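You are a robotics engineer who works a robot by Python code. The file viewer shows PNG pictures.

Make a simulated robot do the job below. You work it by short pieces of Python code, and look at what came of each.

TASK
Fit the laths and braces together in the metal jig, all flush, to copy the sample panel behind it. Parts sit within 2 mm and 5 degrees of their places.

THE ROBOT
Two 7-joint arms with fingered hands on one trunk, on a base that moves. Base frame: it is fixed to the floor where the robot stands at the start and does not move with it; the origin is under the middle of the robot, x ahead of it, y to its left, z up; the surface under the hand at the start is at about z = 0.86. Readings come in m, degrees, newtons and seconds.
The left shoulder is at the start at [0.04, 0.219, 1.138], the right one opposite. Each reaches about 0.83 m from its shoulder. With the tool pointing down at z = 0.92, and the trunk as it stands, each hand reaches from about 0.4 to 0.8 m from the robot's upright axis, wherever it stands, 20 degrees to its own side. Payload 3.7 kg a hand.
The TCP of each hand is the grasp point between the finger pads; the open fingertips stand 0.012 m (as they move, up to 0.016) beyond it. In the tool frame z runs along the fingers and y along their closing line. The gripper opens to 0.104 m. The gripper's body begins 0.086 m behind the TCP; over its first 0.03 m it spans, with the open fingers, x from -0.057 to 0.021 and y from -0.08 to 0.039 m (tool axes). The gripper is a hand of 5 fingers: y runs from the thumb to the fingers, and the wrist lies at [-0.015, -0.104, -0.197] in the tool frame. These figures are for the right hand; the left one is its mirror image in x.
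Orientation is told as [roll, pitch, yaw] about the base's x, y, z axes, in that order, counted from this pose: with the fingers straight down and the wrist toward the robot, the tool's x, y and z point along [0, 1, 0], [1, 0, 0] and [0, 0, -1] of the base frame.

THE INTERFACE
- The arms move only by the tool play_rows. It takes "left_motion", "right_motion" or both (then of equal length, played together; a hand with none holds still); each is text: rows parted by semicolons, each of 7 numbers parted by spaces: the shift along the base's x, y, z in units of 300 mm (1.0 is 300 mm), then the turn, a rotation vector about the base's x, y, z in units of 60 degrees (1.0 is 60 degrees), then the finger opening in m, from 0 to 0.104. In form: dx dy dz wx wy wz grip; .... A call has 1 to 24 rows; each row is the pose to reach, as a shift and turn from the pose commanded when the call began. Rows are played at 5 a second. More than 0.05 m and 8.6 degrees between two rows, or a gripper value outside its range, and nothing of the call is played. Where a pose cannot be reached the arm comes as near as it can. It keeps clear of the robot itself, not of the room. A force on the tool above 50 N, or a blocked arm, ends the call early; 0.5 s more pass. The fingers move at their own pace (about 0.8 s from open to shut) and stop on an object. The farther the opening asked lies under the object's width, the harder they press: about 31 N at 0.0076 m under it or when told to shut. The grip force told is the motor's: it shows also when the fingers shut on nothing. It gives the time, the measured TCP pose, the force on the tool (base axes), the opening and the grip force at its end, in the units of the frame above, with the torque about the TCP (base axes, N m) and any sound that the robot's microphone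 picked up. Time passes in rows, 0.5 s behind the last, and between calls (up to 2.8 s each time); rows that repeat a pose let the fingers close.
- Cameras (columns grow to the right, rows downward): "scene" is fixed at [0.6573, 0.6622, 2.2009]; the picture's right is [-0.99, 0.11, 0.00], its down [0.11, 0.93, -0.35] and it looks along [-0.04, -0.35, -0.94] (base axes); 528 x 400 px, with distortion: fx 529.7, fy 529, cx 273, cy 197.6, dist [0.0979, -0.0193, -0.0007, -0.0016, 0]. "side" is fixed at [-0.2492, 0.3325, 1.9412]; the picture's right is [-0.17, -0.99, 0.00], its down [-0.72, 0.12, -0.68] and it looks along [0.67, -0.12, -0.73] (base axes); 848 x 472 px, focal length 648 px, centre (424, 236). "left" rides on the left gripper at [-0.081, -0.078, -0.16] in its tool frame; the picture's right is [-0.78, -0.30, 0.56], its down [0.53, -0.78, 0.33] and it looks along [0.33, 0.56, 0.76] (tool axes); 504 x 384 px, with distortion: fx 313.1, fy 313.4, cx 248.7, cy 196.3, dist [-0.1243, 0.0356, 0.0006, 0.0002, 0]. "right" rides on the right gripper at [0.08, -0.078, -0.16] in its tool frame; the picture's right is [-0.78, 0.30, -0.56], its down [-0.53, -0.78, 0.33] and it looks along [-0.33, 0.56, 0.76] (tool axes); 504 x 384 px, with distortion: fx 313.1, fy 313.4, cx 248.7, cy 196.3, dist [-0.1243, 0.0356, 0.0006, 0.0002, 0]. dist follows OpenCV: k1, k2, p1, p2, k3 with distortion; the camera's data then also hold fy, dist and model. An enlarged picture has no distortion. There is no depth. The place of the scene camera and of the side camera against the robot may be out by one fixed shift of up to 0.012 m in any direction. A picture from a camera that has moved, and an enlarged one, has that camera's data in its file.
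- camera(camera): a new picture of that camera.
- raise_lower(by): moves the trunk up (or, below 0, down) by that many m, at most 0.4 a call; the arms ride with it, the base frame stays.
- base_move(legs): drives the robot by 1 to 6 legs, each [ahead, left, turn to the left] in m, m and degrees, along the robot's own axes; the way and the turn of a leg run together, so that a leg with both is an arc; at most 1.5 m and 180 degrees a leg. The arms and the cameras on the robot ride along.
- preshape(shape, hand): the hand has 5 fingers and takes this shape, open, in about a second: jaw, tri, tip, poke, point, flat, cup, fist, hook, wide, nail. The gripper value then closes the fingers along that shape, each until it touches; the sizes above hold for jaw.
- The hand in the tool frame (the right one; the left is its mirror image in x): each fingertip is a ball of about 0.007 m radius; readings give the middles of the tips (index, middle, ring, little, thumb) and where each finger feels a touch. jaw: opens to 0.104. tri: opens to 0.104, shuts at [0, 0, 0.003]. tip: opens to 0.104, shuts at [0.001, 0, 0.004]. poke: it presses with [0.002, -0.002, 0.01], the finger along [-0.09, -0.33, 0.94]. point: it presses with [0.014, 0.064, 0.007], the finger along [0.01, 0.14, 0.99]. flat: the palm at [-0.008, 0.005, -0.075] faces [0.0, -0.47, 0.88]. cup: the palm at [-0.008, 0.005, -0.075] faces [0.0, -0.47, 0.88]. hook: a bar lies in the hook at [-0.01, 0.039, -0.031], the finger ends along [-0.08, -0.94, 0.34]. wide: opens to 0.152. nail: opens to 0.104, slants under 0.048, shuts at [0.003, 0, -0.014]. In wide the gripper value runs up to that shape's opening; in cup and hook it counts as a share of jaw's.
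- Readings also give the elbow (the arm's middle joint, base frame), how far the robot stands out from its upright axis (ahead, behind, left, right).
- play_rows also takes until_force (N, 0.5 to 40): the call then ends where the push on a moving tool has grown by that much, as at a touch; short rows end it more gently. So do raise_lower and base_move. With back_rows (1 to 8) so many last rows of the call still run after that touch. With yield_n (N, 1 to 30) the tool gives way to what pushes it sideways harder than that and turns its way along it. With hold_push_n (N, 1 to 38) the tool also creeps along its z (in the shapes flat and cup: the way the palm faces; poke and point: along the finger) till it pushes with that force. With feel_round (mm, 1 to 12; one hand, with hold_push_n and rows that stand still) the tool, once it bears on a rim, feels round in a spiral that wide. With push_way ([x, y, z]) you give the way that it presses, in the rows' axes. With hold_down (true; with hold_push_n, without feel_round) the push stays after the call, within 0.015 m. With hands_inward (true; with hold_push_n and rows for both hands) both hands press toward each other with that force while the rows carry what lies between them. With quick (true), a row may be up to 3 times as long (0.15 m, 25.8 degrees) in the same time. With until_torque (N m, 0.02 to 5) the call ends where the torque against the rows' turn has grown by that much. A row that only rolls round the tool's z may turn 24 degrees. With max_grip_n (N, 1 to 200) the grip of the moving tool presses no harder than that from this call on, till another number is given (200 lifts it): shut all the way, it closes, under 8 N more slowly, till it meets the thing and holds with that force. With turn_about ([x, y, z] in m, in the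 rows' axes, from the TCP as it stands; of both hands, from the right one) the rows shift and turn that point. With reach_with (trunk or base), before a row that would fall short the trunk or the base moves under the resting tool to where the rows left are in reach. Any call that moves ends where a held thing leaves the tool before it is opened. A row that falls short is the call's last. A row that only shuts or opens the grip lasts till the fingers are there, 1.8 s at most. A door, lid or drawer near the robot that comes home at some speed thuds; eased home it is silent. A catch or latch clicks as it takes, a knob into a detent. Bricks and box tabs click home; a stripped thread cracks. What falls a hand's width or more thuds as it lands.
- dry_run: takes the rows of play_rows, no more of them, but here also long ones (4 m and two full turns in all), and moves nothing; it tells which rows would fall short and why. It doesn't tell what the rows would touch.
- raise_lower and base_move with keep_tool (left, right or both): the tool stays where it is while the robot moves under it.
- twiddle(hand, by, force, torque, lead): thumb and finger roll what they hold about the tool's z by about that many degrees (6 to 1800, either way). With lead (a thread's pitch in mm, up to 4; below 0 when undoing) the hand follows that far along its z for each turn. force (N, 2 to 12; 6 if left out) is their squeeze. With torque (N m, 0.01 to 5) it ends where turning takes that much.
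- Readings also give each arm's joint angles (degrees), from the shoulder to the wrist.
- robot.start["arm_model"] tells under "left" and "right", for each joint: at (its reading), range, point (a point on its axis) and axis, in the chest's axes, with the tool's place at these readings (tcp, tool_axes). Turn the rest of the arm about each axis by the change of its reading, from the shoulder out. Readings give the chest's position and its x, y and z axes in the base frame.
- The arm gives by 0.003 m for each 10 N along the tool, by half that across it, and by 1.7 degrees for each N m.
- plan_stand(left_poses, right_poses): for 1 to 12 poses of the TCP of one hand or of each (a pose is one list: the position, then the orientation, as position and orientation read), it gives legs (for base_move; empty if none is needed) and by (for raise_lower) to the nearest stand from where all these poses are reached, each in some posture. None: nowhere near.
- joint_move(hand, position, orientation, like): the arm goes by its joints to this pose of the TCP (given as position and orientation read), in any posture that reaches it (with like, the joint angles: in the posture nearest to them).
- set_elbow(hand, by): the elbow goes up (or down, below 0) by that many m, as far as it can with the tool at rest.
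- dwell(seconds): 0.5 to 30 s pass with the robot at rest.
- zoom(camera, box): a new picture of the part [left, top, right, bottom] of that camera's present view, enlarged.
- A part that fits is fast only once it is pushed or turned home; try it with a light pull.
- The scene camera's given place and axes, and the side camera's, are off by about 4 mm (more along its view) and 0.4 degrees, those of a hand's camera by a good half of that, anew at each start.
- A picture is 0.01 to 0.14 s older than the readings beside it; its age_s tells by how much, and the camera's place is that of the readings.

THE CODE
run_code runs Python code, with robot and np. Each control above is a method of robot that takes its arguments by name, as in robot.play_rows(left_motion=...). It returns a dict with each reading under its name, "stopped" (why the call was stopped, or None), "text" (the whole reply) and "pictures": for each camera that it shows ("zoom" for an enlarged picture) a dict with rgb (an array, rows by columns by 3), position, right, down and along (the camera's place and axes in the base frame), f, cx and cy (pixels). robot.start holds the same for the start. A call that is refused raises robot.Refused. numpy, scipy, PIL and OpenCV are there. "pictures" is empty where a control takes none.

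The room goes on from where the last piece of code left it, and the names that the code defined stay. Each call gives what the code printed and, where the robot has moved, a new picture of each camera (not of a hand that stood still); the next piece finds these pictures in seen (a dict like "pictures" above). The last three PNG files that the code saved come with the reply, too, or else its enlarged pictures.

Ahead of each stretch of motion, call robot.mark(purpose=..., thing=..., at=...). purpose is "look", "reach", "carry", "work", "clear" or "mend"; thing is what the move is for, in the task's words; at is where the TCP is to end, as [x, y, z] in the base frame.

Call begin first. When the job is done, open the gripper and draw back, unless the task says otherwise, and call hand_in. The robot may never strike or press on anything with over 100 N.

Request:
begin()

```text
The code runs in /workdir/runs/start0.
time_s: 0.0
left_position: [0.3907, 0.3084, 1.1246]
left_orientation: [-0.1, 0.1, 0.0]
left_wrist_force: [1.1, -0.1, 1.4]
left_ft_torque: [0.0, -0.02, 0.02]
left_width: 0.1036
left_finger_force: 0.1
left_shape: jaw
left_fingertips: [[-0.0056, 0.0586, 0.0027], [0.0116, 0.0585, 0.0039], [0.0282, 0.0603, -0.0001], [0.0438, 0.0581, -0.0188], [-0.0002, -0.0587, 0.0024]]
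left_joint angles: [78.4, 68.1, -33.0, 123.8, 81.9, -107.5, 45.9]
left_elbow: [0.1687, 0.5103, 1.1287]
right_position: [0.4741, -0.1307, 1.1042]
right_orientation: [0.1, 0.0, 0.0]
right_wrist_force: [0.8, -0.2, 0.1]
right_ft_torque: [-0.03, -0.01, -0.04]
right_width: 0.1037
right_finger_force: 0.0
right_shape: jaw
right_fingertips: [[0.0064, 0.0578, 0.0028], [-0.0109, 0.0587, 0.0042], [-0.0278, 0.0589, 0.0006], [-0.0425, 0.0567, -0.0185], [0.0, -0.0589, 0.0015]]
right_joint angles: [86.4, 33.2, -51.7, 112.2, 62.1, -112.5, 61.9]
right_elbow: [0.3142, -0.3793, 1.132]
trunk travel left (down, up): [-0.375, 0.096]
robot x, y, heading: [-0.0003, -0.0018, -0.1]
stands out: [0.55, 0.359, 0.587, 0.454]
chest position: [0.0029, 0.0008, 1.1382]
chest axes: [[1.0, 0.0, -0.0017], [0.0, 1.0, -0.0009], [0.0017, 0.0009, 1.0]]
at 0 s; pictures: scene, right, left, side
```

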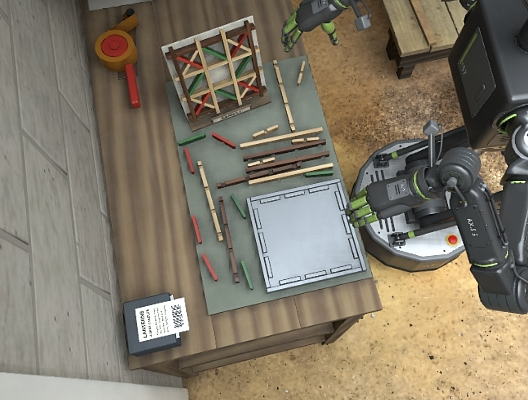

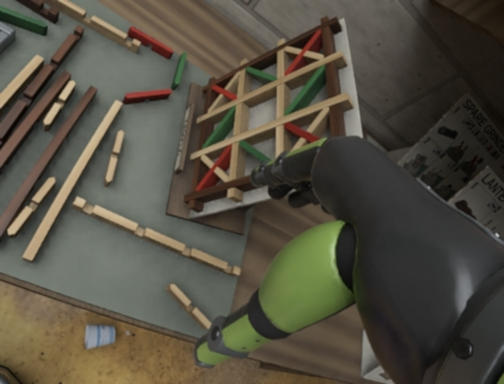

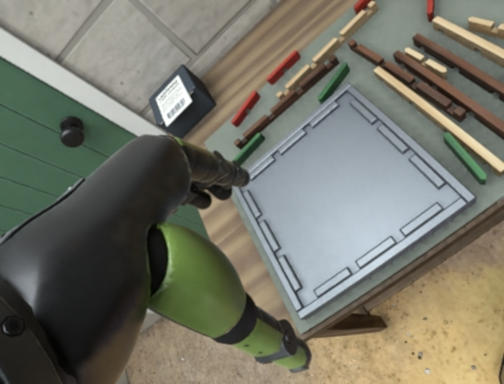

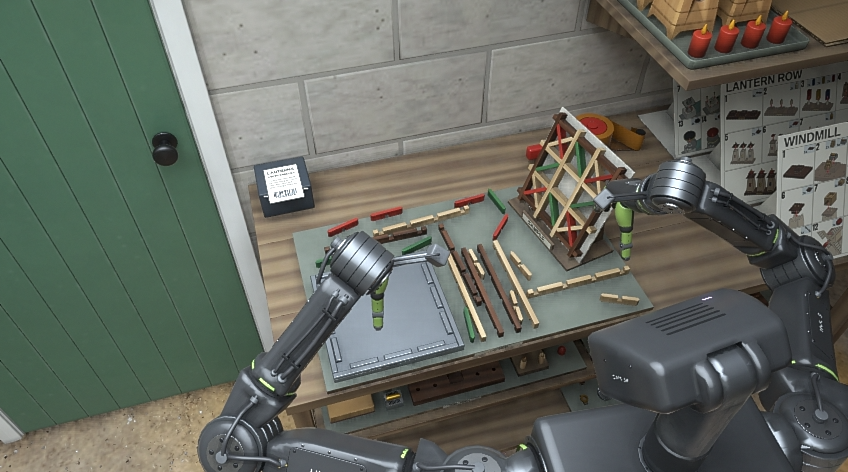

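```python
import numpy as np, cv2
from PIL import Image
print(robot.start.keys())
for k,v in robot.start['pictures'].items():
    print(k,{a:(b if a!='rgb' else b.shape) for a,b in v.items()})
print(robot.start['arm_model'])
z=robot.zoom(camera='scene',box=[150,10,290,140])
print(z['text'])
print({a:(b if a!='rgb' else b.shape) for a,b in z['pictures']['zoom'].items()})
z=robot.zoom(camera='right',box=[150,0,380,240])
z=robot.zoom(camera='side',box=[490,95,650,280])
```

```text
dict_keys(['stopped', 'text', 'time_s', 'left_position', 'left_orientation', 'left_wrist_force', 'left_ft_torque', 'left_width', 'left_finger_force', 'left_shape', 'left_fingertips', 'left_joint angles', 'left_elbow', 'right_position', 'right_orientation', 'right_wrist_force', 'right_ft_torque', 'right_width', 'right_finger_force', 'right_shape', 'right_fingertips', 'right_joint angles', 'right_elbow', 'trunk travel left (down, up)', 'robot x, y, heading', 'stands out', 'chest position', 'chest axes', 'pictures', 'arm_model'])
scene {'position': array([0.6573, 0.6622, 2.2009]), 'right': array([-0.9937,  0.1123,  0.    ]), 'down': array([ 0.1053,  0.9316, -0.3479]), 'along': array([-0.0391, -0.3457, -0.9375]), 'f': 529.7, 'cx': 273.0, 'cy': 197.6, 'fy': 529.0, 'dist': array([ 0.0979, -0.0193, -0.0007, -0.0016,  0.    ]), 'model': 'radial', 'age_s': 0.092, 'rgb': (400, 528, 3)}
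right {'position': array([ 0.3953, -0.051 ,  1.2631]), 'right': array([ 0.2971, -0.7758,  0.5566]), 'down': array([-0.7781, -0.5346, -0.3298]), 'along': array([ 0.5534, -0.3352, -0.7625]), 'f': 313.1, 'cx': 248.7, 'cy': 196.3, 'fy': 313.4, 'dist': array([-0.1243,  0.0356,  0.0006,  0.0002,  0.    ]), 'model': 'radial', 'age_s': 0.032, 'rgb': (384, 504, 3)}
left {'position': array([0.313 , 0.2285, 1.2852]), 'right': array([-0.2967, -0.777 , -0.5552]), 'down': array([-0.7783,  0.5337, -0.3308]), 'along': array([ 0.5533,  0.334 , -0.7631]), 'f': 313.1, 'cx': 248.7, 'cy': 196.3, 'fy': 313.4, 'dist': array([-0.1243,  0.0356,  0.0006,  0.0002,  0.    ]), 'model': 'radial', 'age_s': 0.029, 'rgb': (384, 504, 3)}
side {'position': array([-0.2492,  0.3325,  1.9412]), 'right': array([-0.1689, -0.9856,  0.    ]), 'down': array([-0.7218,  0.1237, -0.6809]), 'along': array([ 0.6712, -0.115 , -0.7323]), 'f': 648.4, 'cx': 424.0, 'cy': 236.0, 'age_s': 0.084, 'rgb': (472, 848, 3)}
{'left': {'at': [78.44, 68.14, -33.03, 123.79, 81.88, -107.51, 45.92], 'range': [[-66.0, 170.0], [-23.0, 147.0], [-147.0, 147.0], [2.0, 144.0], [-164.0, 164.0], [-115.0, 115.0], [-172.0, 172.0]], 'point': [[0.0381, 0.1496, 0.0008], [0.0381, 0.2181, 0.0008], [0.0728, 0.3064, -0.0061], [0.1671, 0.5084, -0.0079], [0.2131, 0.4574, 0.0588], [0.2823, 0.3209, 0.1862], [0.3155, 0.321, 0.1424]], 'axis': [[0.0, -1.0, -0.0009], [0.1988, -0.0009, 0.98], [-0.365, -0.9281, 0.0732], [0.6542, -0.3116, -0.6891], [-0.3475, 0.6854, -0.6399], [-0.5726, -0.6955, -0.434], [-0.6036, -0.0006, 0.7973]], 'slides': [False, False, False, False, False, False, False], 'tcp': [0.3872, 0.3061, -0.0108], 'tool_axes': [[-0.0002, 1.0, 0.0006], [1.0, 0.0002, 0.0022], [0.0022, 0.0006, -1.0]]}, 'right': {'at': [86.36, 33.21, -51.69, 112.25, 62.1, -112.48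, 61.91], 'range': [[-66.0, 170.0], [-23.0, 147.0], [-147.0, 147.0], [2.0, 144.0], [-164.0, 164.0], [-115.0, 115.0], [-172.0, 172.0]], 'point': [[0.0381, -0.1516, 0.0005], [0.0381, -0.2202, 0.0005], [0.1175, -0.2723, -0.0045], [0.3123, -0.3808, -0.0042], [0.3422, -0.3096, 0.0525], [0.3654, -0.1475, 0.1657], [0.3985, -0.1474, 0.1219]], 'axis': [[0.0, -1.0, -0.0009], [-0.0618, 0.0009, -0.9981], [0.835, -0.5477, -0.0522], [-0.2905, -0.5194, 0.8036], [0.1163, 0.8145, 0.5684], [0.7035, -0.4716, 0.5317], [0.6034, 0.001, -0.7975]], 'slides': [False, False, False, False, False, False, False], 'tcp': [0.4702, -0.1322, -0.0313], 'tool_axes': [[0.0001, 1.0, 0.0013], [1.0, -0.0001, 0.0019], [0.0019, 0.0013, -1.0]]}}
3.11 times; it has an f, cx and cy of its own
{'position': array([0.6573, 0.6622, 2.2009]), 'right': array([-0.9937,  0.1123,  0.    ]), 'down': array([ 0.1053,  0.9316, -0.3479]), 'along': array([-0.0391, -0.3457, -0.9375]), 'f': 1647.9, 'cx': 427.3, 'cy': 577.2, 'age_s': 0.092, 'rgb': (399, 528, 3)}
at 0 s; pictures: 002_zoom.png, 003_zoom.png, 004_zoom.png
```

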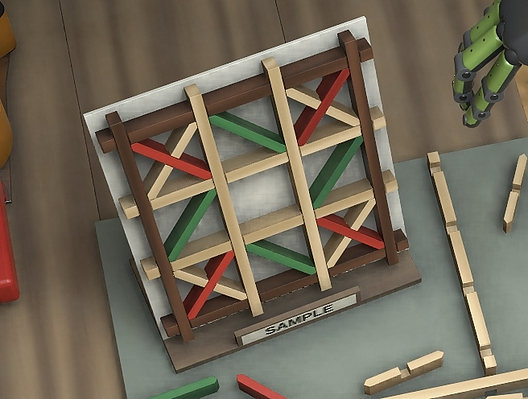

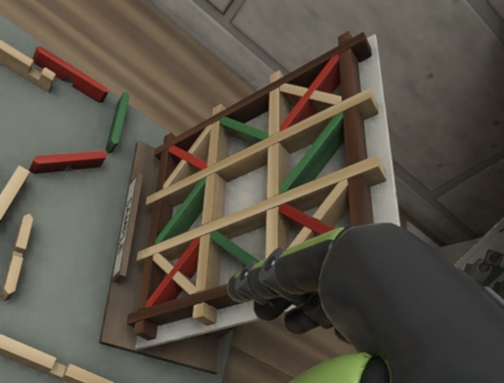

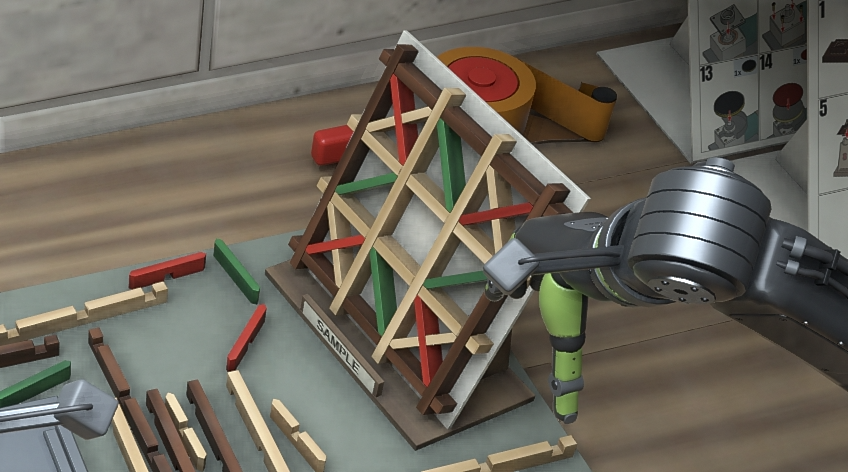

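```python
Z={}
def zm(cam,box,name=None):
    z=robot.zoom(camera=cam,box=box)['pictures']['zoom']
    if name: Z[name]=z
    return z
zm('scene',[235,100,345,190],'s1')
zm('scene',[165,120,275,210],'s2')
zm('scene',[175,200,285,300],'s3')
```

```text
at 0 s; pictures: 005_zoom.png, 006_zoom.png, 007_zoom.png
```

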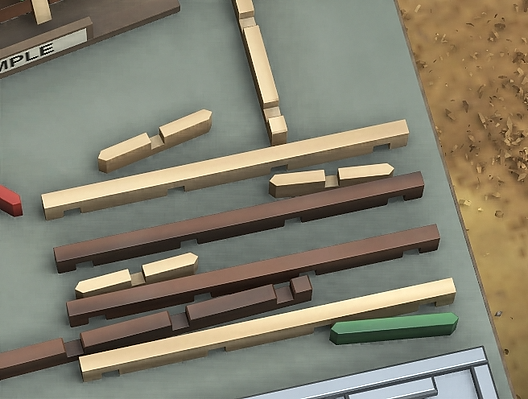

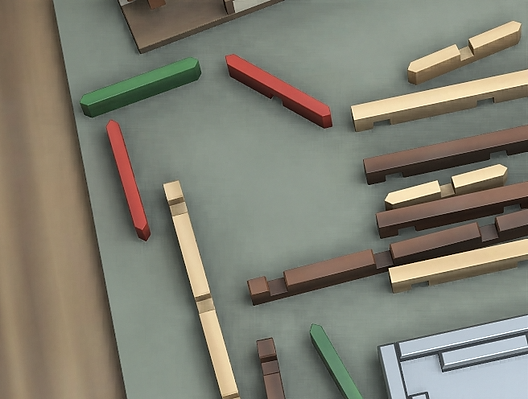

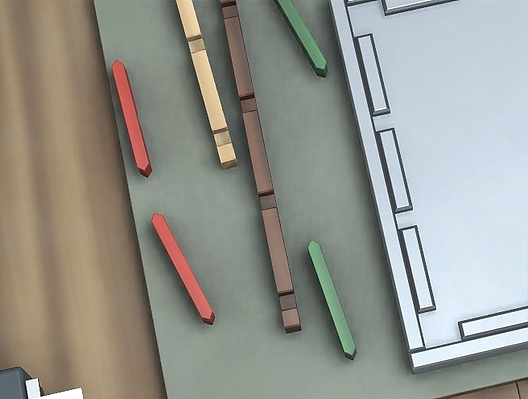

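```python
zm('scene',[230,170,380,300],'s4')
zm('side',[425,215,565,345],'d1')
zm('side',[310,180,510,290],'d2')
```

```text
at 0 s; pictures: 008_zoom.png, 009_zoom.png, 010_zoom.png
```

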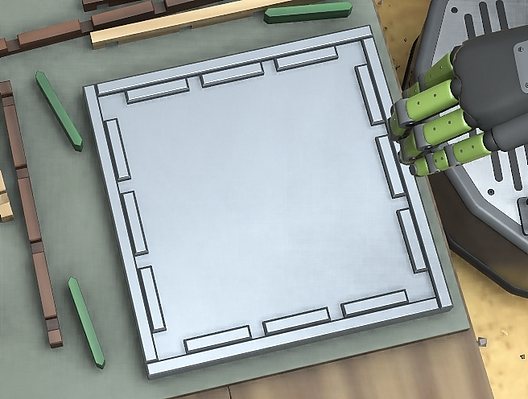

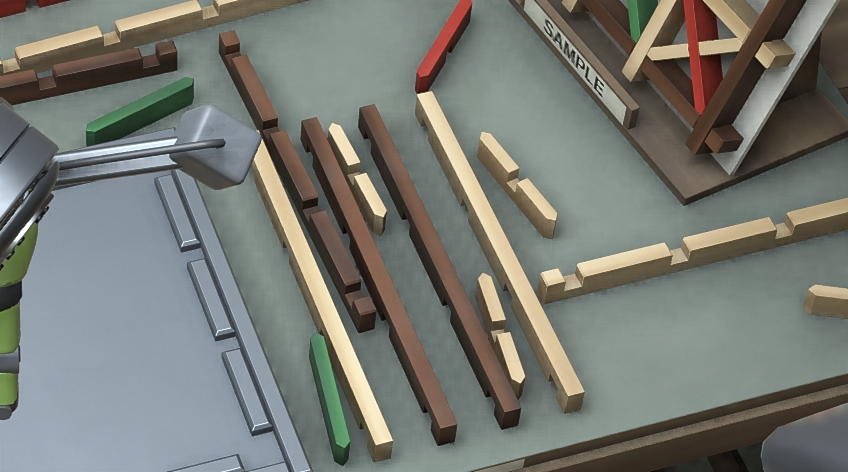

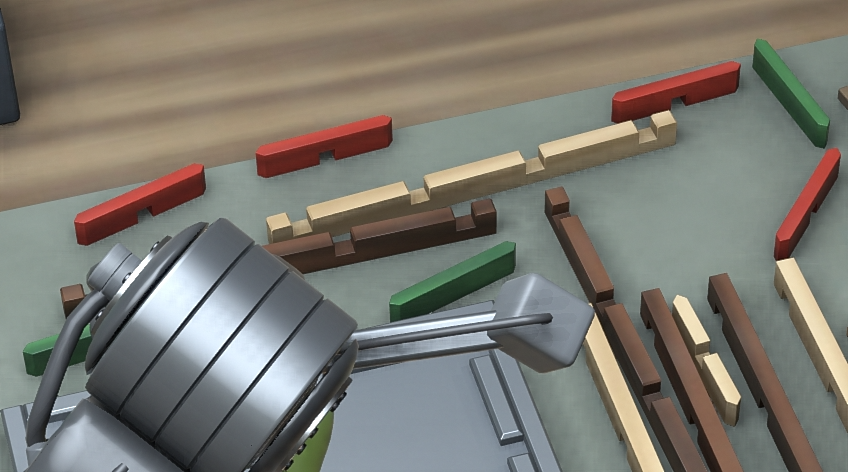

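```python
import pickle, os, itertools
def mosaic(cam,box,scale=6):
    # returns list of zoom pics covering the box
    W,H={'scene':(528,400),'side':(848,472),'left':(504,384),'right':(504,384)}[cam]
    w,h=W/scale,H/scale
    x0,y0,x1,y1=box
    nx=max(1,int(np.ceil((x1-x0-6)/(w-6)))); ny=max(1,int(np.ceil((y1-y0-6)/(h-6))))
    xs=np.linspace(x0,max(x0,x1-w),nx); ys=np.linspace(y0,max(y0,y1-h),ny)
    out=[]
    for y in ys:
        for x in xs:
            b=[int(round(x)),int(round(y)),int(round(x))+int(round(w)),int(round(y))+int(round(h))]
            b[2]=min(b[2],W); b[3]=min(b[3],H)
            out.append(robot.zoom(camera=cam,box=b)['pictures']['zoom'])
    return out
import time
t=time.time()
M0={}
M0['scene']=mosaic('scene',[150,10,385,325])
print(time.time()-t,len(M0['scene']))
M0['side']=mosaic('side',[285,100,665,400])
print(time.time()-t,len(M0['side']))
for p in M0['scene'][:3]+M0['side'][:3]: print({a:(b if a!='rgb' else b.shape) for a,b in p.items()})
```

```text
12.912210702896118 18
25.40442419052124 15
{'position': array([0.6573, 0.6622, 2.2009]), 'right': array([-0.9937,  0.1123,  0.    ]), 'down': array([ 0.1053,  0.9316, -0.3479]), 'along': array([-0.0391, -0.3457, -0.9375]), 'f': 3202.4, 'cx': 735.5, 'cy': 1121.3, 'age_s': 0.092, 'rgb': (399, 528, 3)}
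{'position': array([0.6573, 0.6622, 2.2009]), 'right': array([-0.9937,  0.1123,  0.    ]), 'down': array([ 0.1053,  0.9316, -0.3479]), 'along': array([-0.0391, -0.3457, -0.9375]), 'f': 3198.3, 'cx': 293.4, 'cy': 1122.1, 'age_s': 0.092, 'rgb': (399, 528, 3)}
{'position': array([0.6573, 0.6622, 2.2009]), 'right': array([-0.9937,  0.1123,  0.    ]), 'down': array([ 0.1053,  0.9316, -0.3479]), 'along': array([-0.0391, -0.3457, -0.9375]), 'f': 3201.2, 'cx': -143.8, 'cy': 1121.9, 'age_s': 0.092, 'rgb': (399, 528, 3)}
{'position': array([-0.2492,  0.3325,  1.9412]), 'right': array([-0.1689, -0.9856,  0.    ]), 'down': array([-0.7218,  0.1237, -0.6809]), 'along': array([ 0.6712, -0.115 , -0.7323]), 'f': 3874.0, 'cx': 833.3, 'cy': 812.6, 'age_s': 0.084, 'rgb': (472, 848, 3)}
{'position': array([-0.2492,  0.3325,  1.9412]), 'right': array([-0.1689, -0.9856,  0.    ]), 'down': array([-0.7218,  0.1237, -0.6809]), 'along': array([ 0.6712, -0.115 , -0.7323]), 'f': 3874.0, 'cx': 122.3, 'cy': 812.6, 'age_s': 0.084, 'rgb': (472, 848, 3)}
{'position': array([-0.2492,  0.3325,  1.9412]), 'right': array([-0.1689, -0.9856,  0.    ]), 'down': array([-0.7218,  0.1237, -0.6809]), 'along': array([ 0.6712, -0.115 , -0.7323]), 'f': 3874.0, 'cx': -594.7, 'cy': 812.6, 'age_s': 0.084, 'rgb': (472, 848, 3)}
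at 0 s; pictures: 041_zoom.png, 042_zoom.png, 043_zoom.png
```

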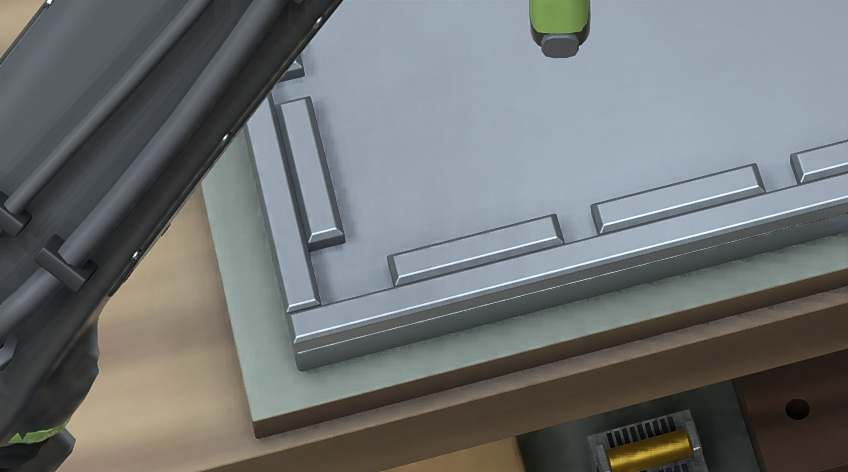

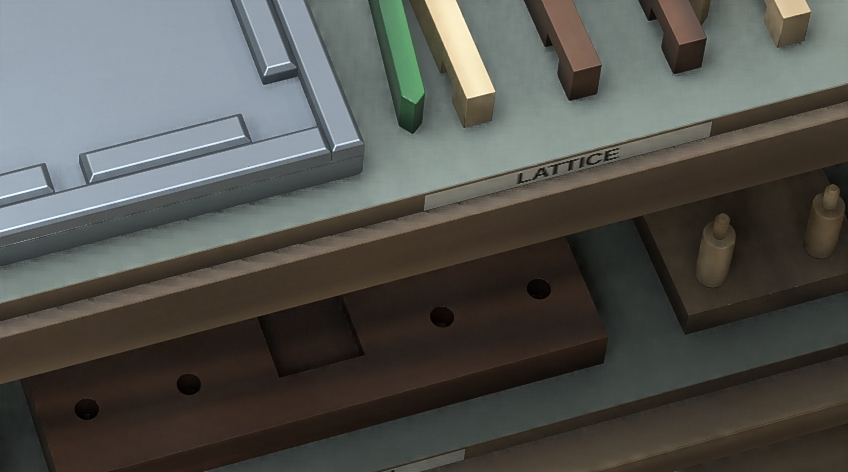

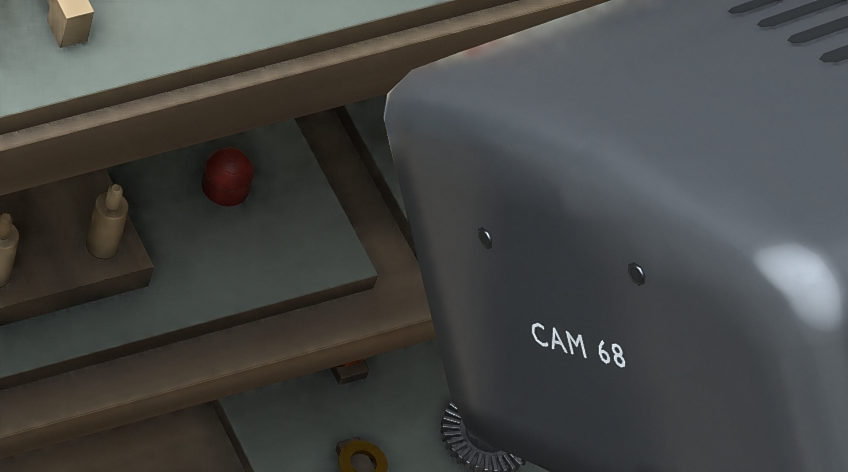

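```python
M0['left']=mosaic('left',[215,0,504,345],4)
M0['right']=mosaic('right',[0,0,380,345],4)
pickle.dump(M0,open('M0.pkl','wb'))
lib='''
import numpy as np, cv2
from PIL import Image
from scipy.spatial.transform import Rotation as Rot
def camR(p): 
    R=np.array([p['right'],p['down'],p['along']])
    U,S,Vt=np.linalg.svd(R); return U@Vt
def proj(p,X):
    X=np.asarray(X,float); c=(X-p['position'])@camR(p).T
    x=c[...,0]/c[...,2]; y=c[...,1]/c[...,2]
    if 'dist' in p:
        k1,k2,p1,p2,k3=p['dist']; r2=x*x+y*y; g=1+k1*r2+k2*r2*r2+k3*r2**3
        x,y=x*g+2*p1*x*y+p2*(r2+2*x*x), y*g+p1*(r2+2*y*y)+2*p2*x*y
    return np.stack([p['f']*x+p['cx'],p.get('fy',p['f'])*y+p['cy']],-1)
def ray(p,uv):
    uv=np.asarray(uv,float)
    x=(uv[...,0]-p['cx'])/p['f']; y=(uv[...,1]-p['cy'])/p.get('fy',p['f'])
    if 'dist' in p:
        k1,k2,p1,p2,k3=p['dist']; x0,y0=x,y
        for i in range(20):
            r2=x*x+y*y; g=1+k1*r2+k2*r2*r2+k3*r2**3
            x,y=(x0-2*p1*x*y-p2*(r2+2*x*x))/g,(y0-p1*(r2+2*y*y)-2*p2*x*y)/g
    d=np.stack([x,y,np.ones_like(x)],-1)@camR(p)
    return d/np.linalg.norm(d,axis=-1,keepdims=True)
def hit(p,uv,z):
    d=ray(p,uv); t=(z-p['position'][2])/d[...,2]
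    return p['position']+d*t[...,None]
def sample(pics,X):
    if isinstance(pics,dict): pics=[pics]
    out=np.zeros(X.shape[:2]+(3,),np.uint8); best=np.full(X.shape[:2],-1.0)
    for p in pics:
        uv=proj(p,X); H,W=p['rgb'].shape[:2]
        m=np.minimum(np.minimum(uv[...,0],W-1-uv[...,0]),np.minimum(uv[...,1],H-1-uv[...,1]))
        m[((X-p['position'])@p['along'])<0]=-5
        sel=(m>best)&(m>=0)
        if not sel.any(): continue
        im=cv2.remap(p['rgb'],uv[...,0].astype(np.float32),uv[...,1].astype(np.float32),cv2.INTER_CUBIC)
        out[sel]=im[sel]; best[sel]=m[sel]
    return out
def rect(pics,xr,yr,z,res):
    # image up=+x, left=+y
    xs=np.arange(xr[1],xr[0],-res); ys=np.arange(yr[1],yr[0],-res)
    X=np.stack(list(np.meshgrid(xs,ys,indexing='ij'))+[np.full((len(xs),len(ys)),z)],-1)
    return sample(pics,X)
def grid(im,xr,yr,res,step=0.05):
    im=im.copy()
    for x in np.arange(np.ceil(xr[0]/step)*step,xr[1],step):
        r=int(round((xr[1]-x)/res)); cv2.line(im,(0,r),(12,r),(255,255,0),1); cv2.putText(im,'%.2f'%x,(14,r+4),0,0.4,(255,255,0),1)
    for y in np.arange(np.ceil(yr[0]/step)*step,yr[1],step):
        c=int(round((yr[1]-y)/res)); cv2.line(im,(c,0),(c,12),(255,255,0),1); cv2.putText(im,'%.2f'%y,(c-14,24),0,0.4,(255,255,0),1)
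    return im
def save(im,name): Image.fromarray(im).save(name)
'''
open('lib.py','w').write(lib); exec(lib)
xr=(0.3,0.9); yr=(-0.3,0.5)
for k in ['scene','side']:
    save(grid(rect(M0[k],xr,yr,0.88,0.0006),xr,yr,0.0006),k+'_rect.png')
a=rect(M0['left'],xr,yr,0.88,0.0006); b=rect(M0['right'],xr,yr,0.88,0.0006)
a[:,720:]=b[:,720:]
save(grid(a,xr,yr,0.0006),'hands_rect.png')
```

```text
at 0 s; pictures: scene_rect.png, side_rect.png, hands_rect.png
```

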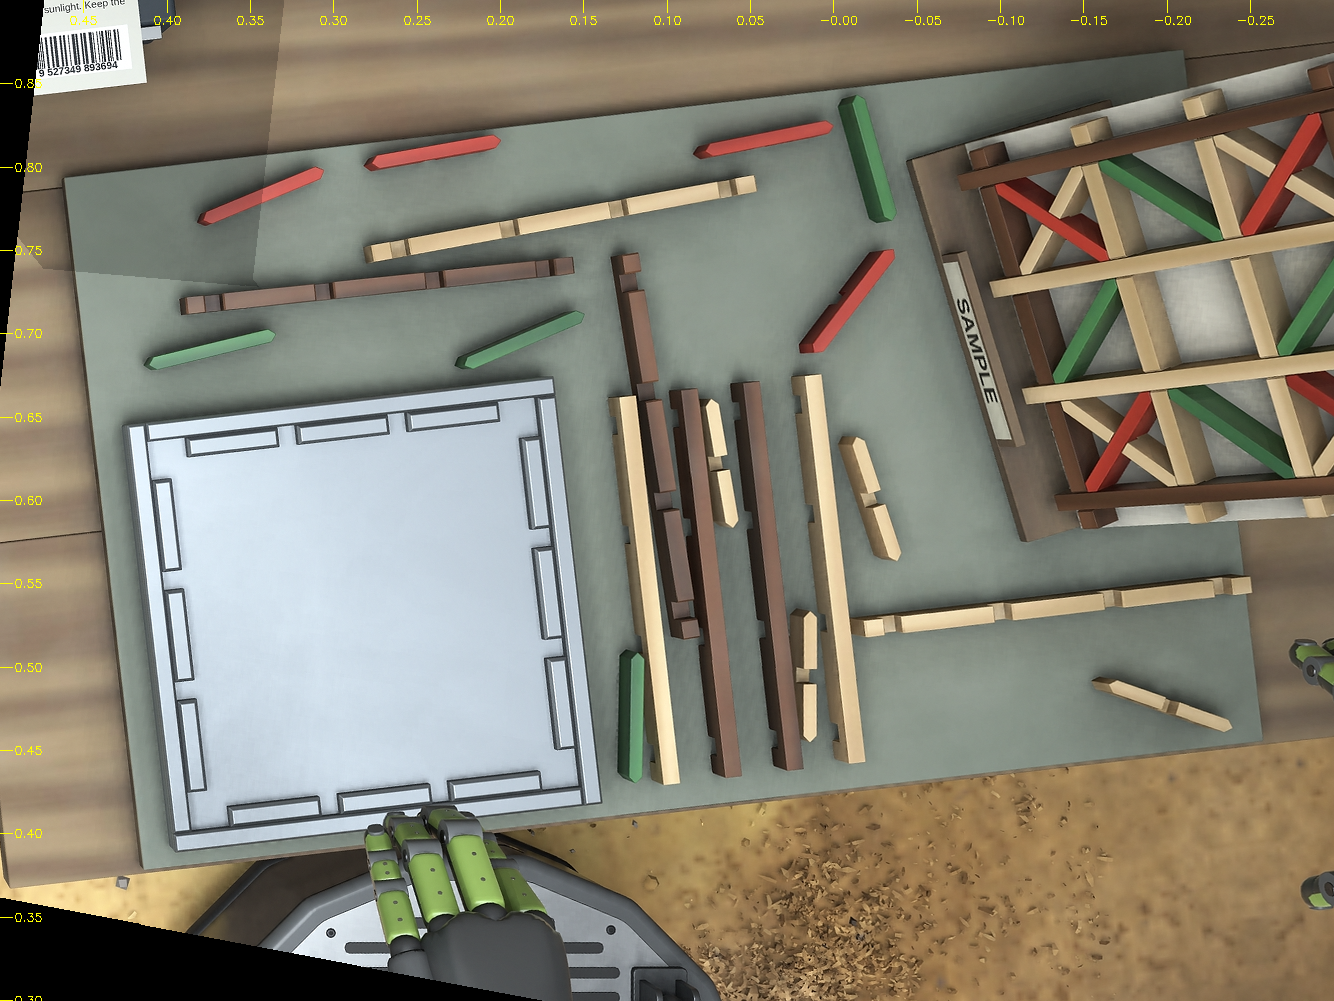

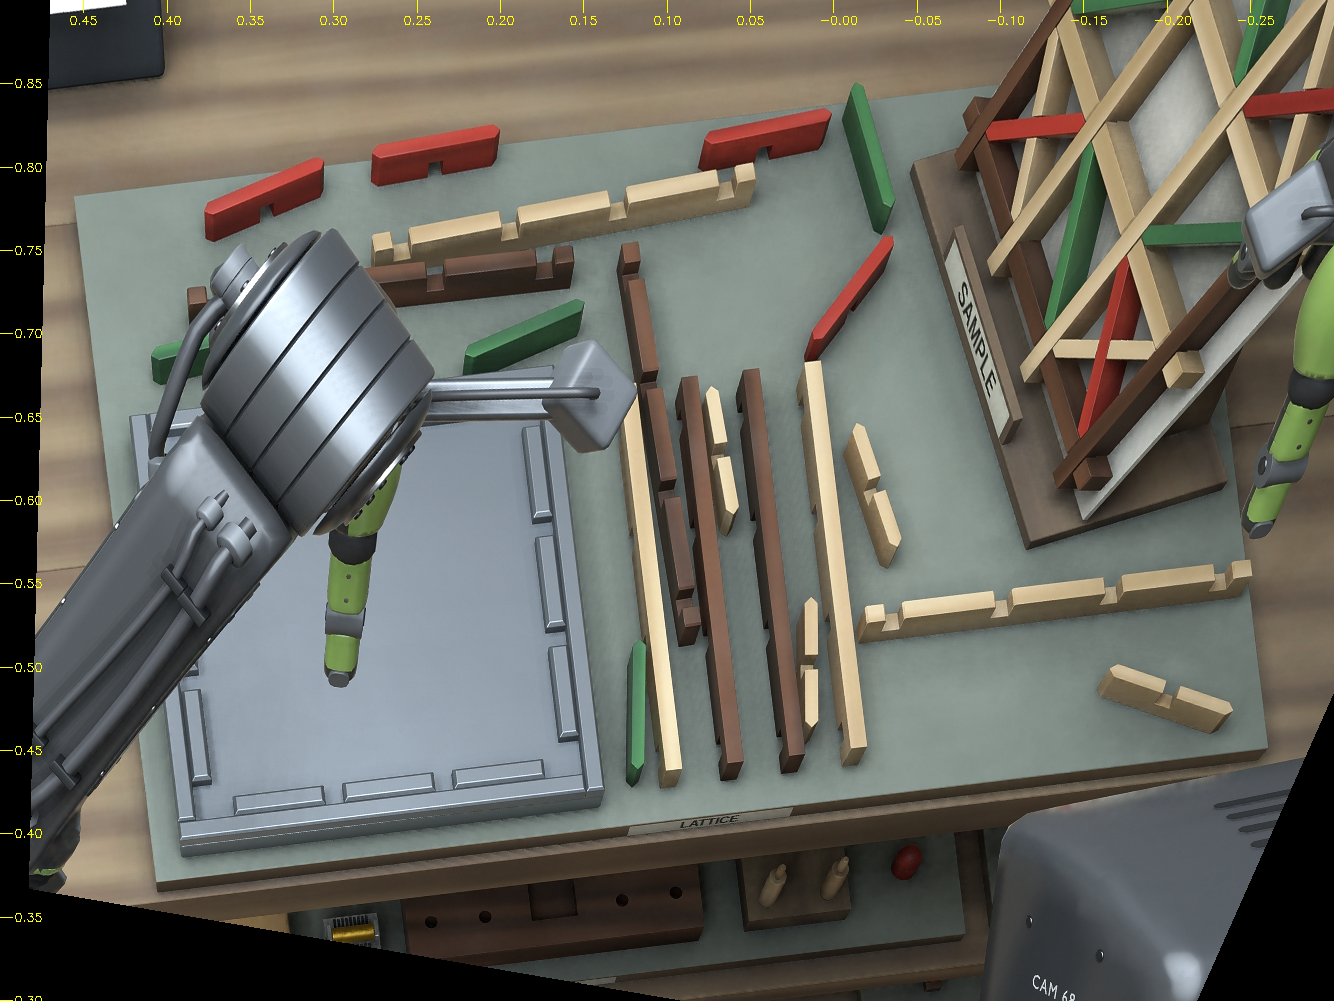

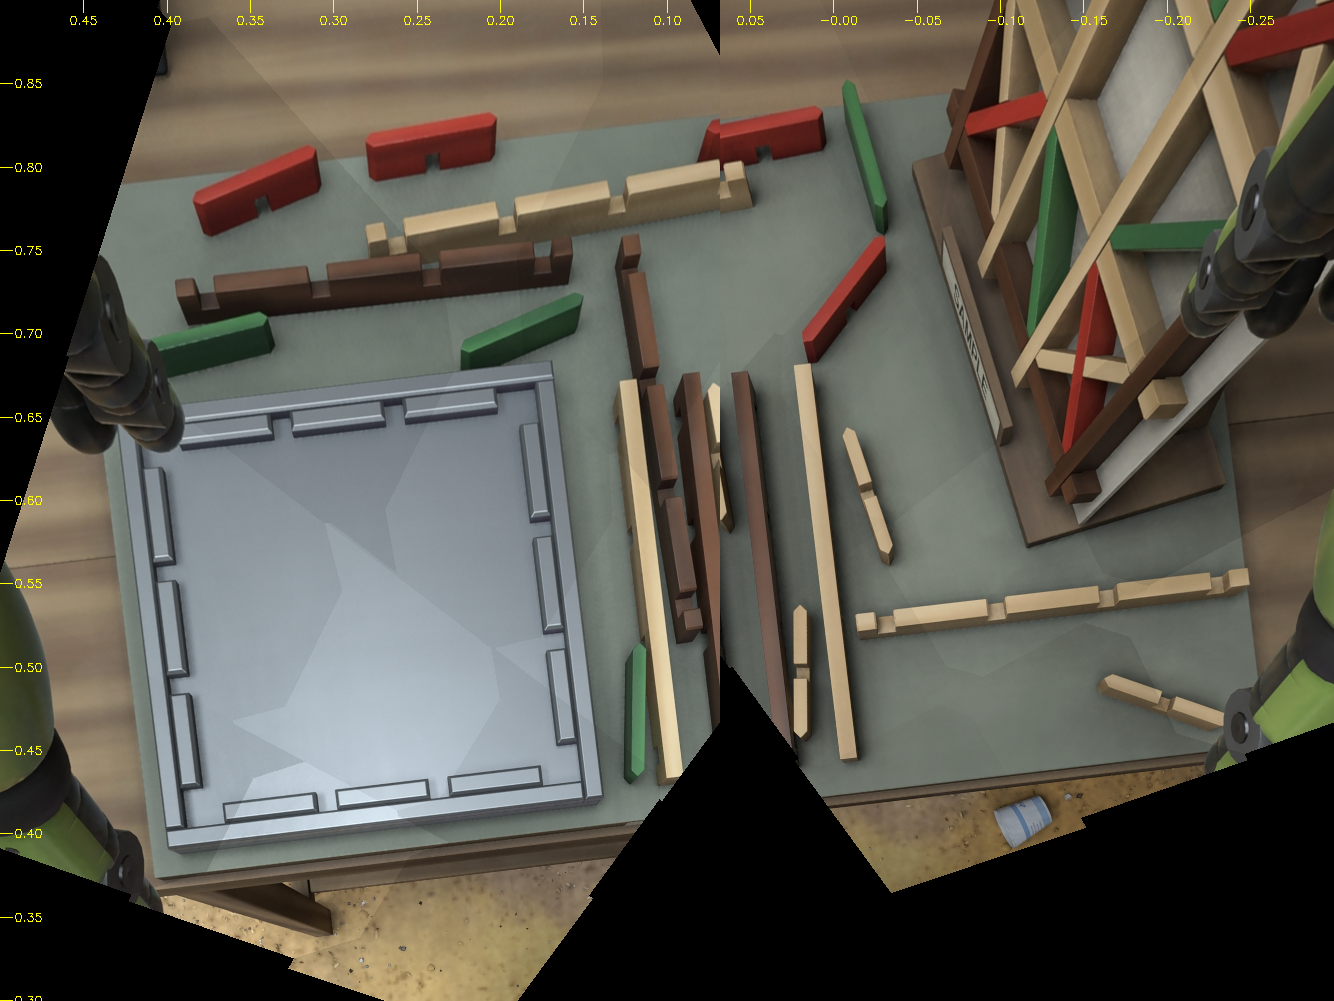

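```python
def zat(cam,X,scale=6,pic=None,aspect=None):
    W,H={'scene':(528,400),'side':(848,472),'left':(504,384),'right':(504,384)}[cam]
    p=pic or cur[cam]
    u,v=proj(p,np.array(X)); w,h=W/scale,H/scale
    x0=int(round(np.clip(u-w/2,0,W-w))); y0=int(round(np.clip(v-h/2,0,H-h)))
    return robot.zoom(camera=cam,box=[x0,y0,min(W,x0+int(round(w))),min(H,y0+int(round(h)))])['pictures']['zoom']
cur=dict(robot.start['pictures'])
def up(im,s): return cv2.resize(im,None,fx=s,fy=s,interpolation=cv2.INTER_CUBIC)
a=zat('side',[0.52,-0.14,0.88]); save(up(a['rgb'],1.8),'a.png')
b=zat('side',[0.79,0.22,0.88]); save(up(b['rgb'],1.8),'b.png')
c=zat('right',[0.55,-0.03,0.88],5); save(up(c['rgb'],2.5),'c.png')
```

```text
at 0 s; pictures: a.png, b.png, c.png
```

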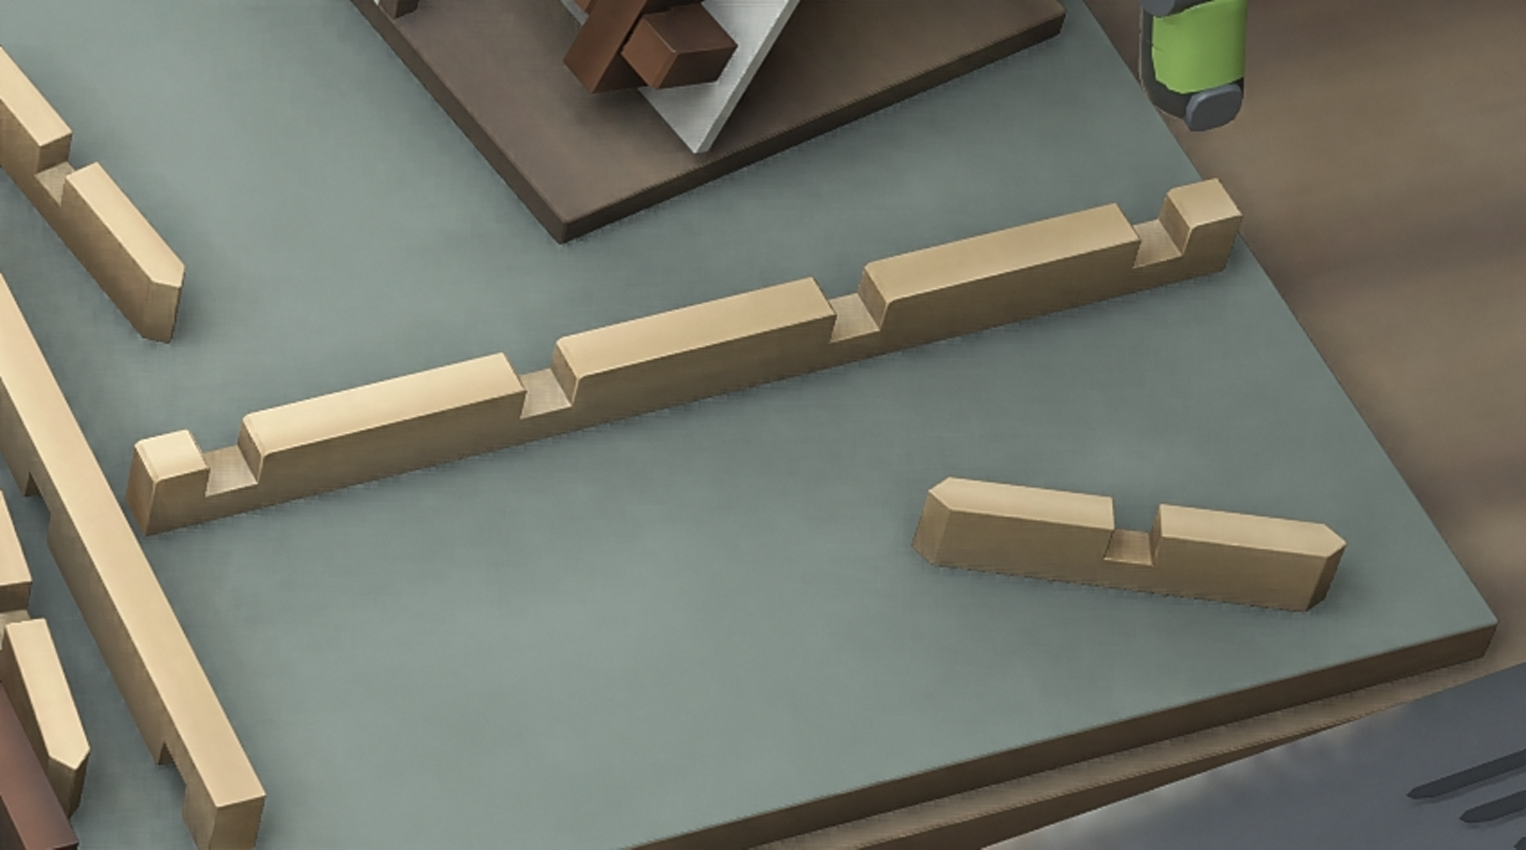

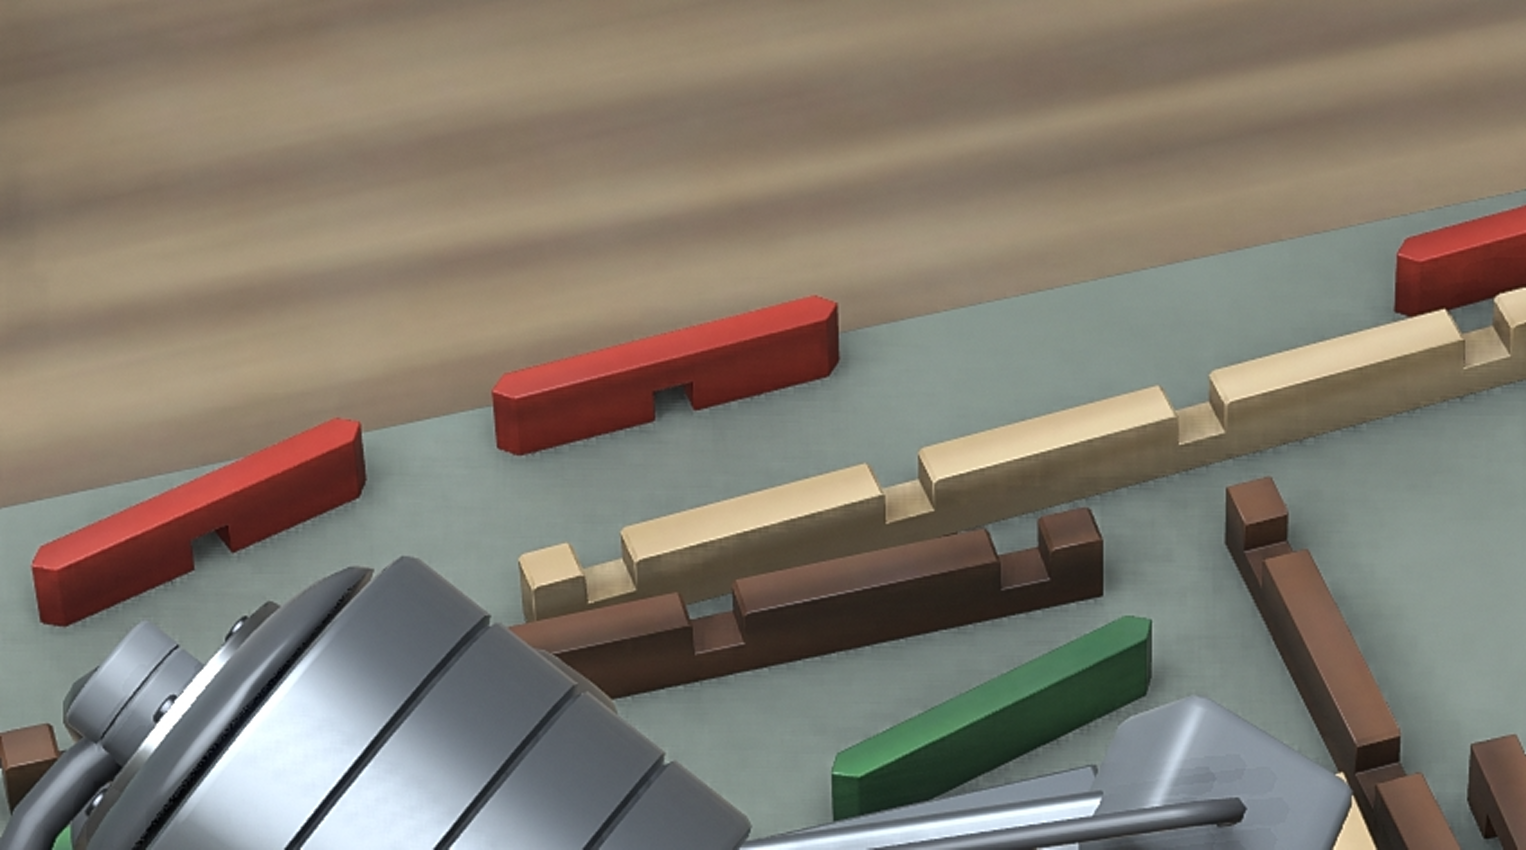

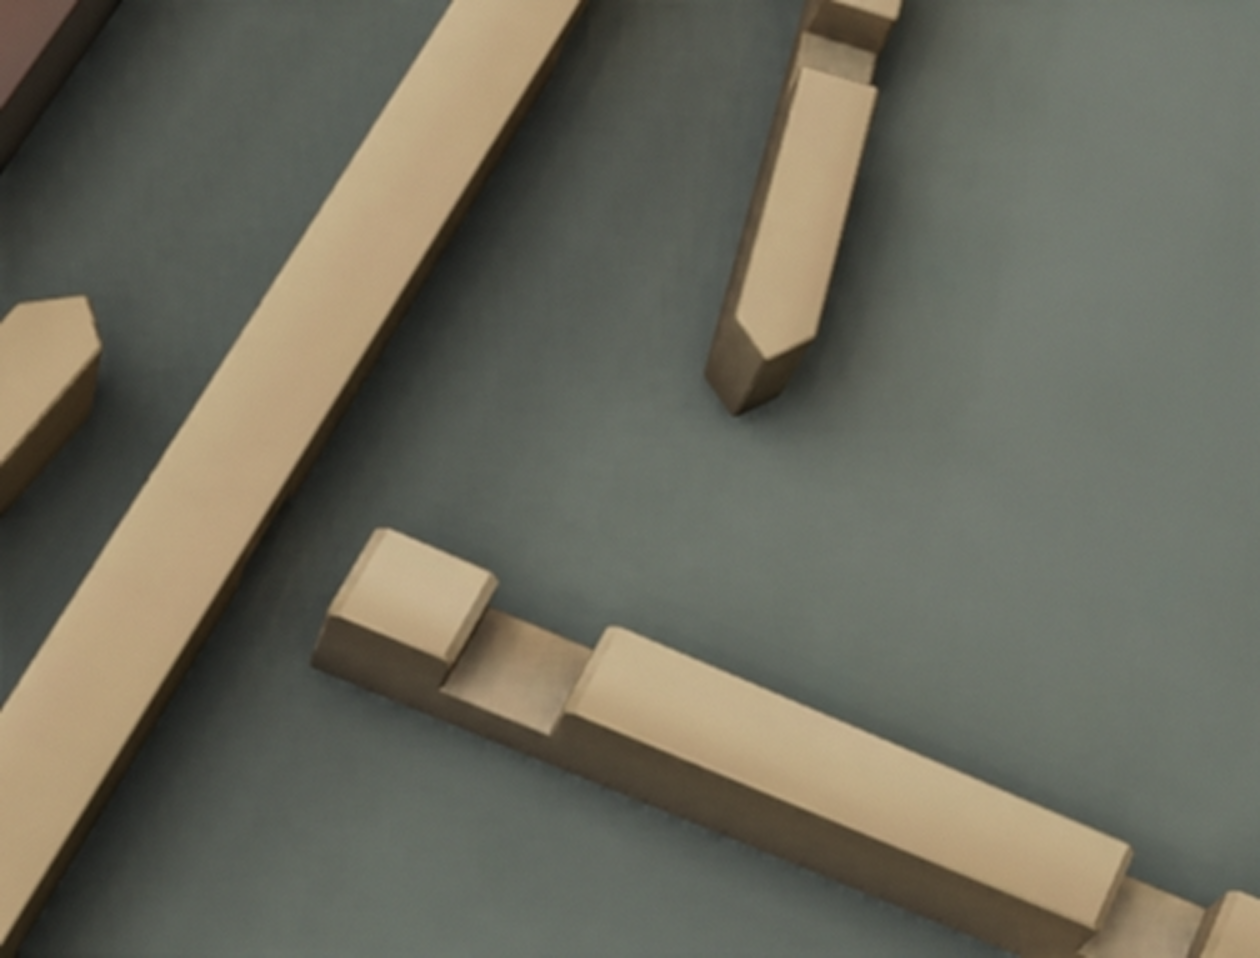

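```python
a=zat('left',[0.43,0.17,0.88],6); save(up(a['rgb'],2.5),'a.png'); Z['la']=a
b=zat('side',[0.44,0.19,0.88]); save(up(b['rgb'],1.8),'b.png'); Z['db']=b
c=zat('scene',[0.45,0.19,0.88],6); save(up(c['rgb'],2.5),'c.png'); Z['sc']=c
```

```text
at 0 s; pictures: a.png, b.png, c.png
```

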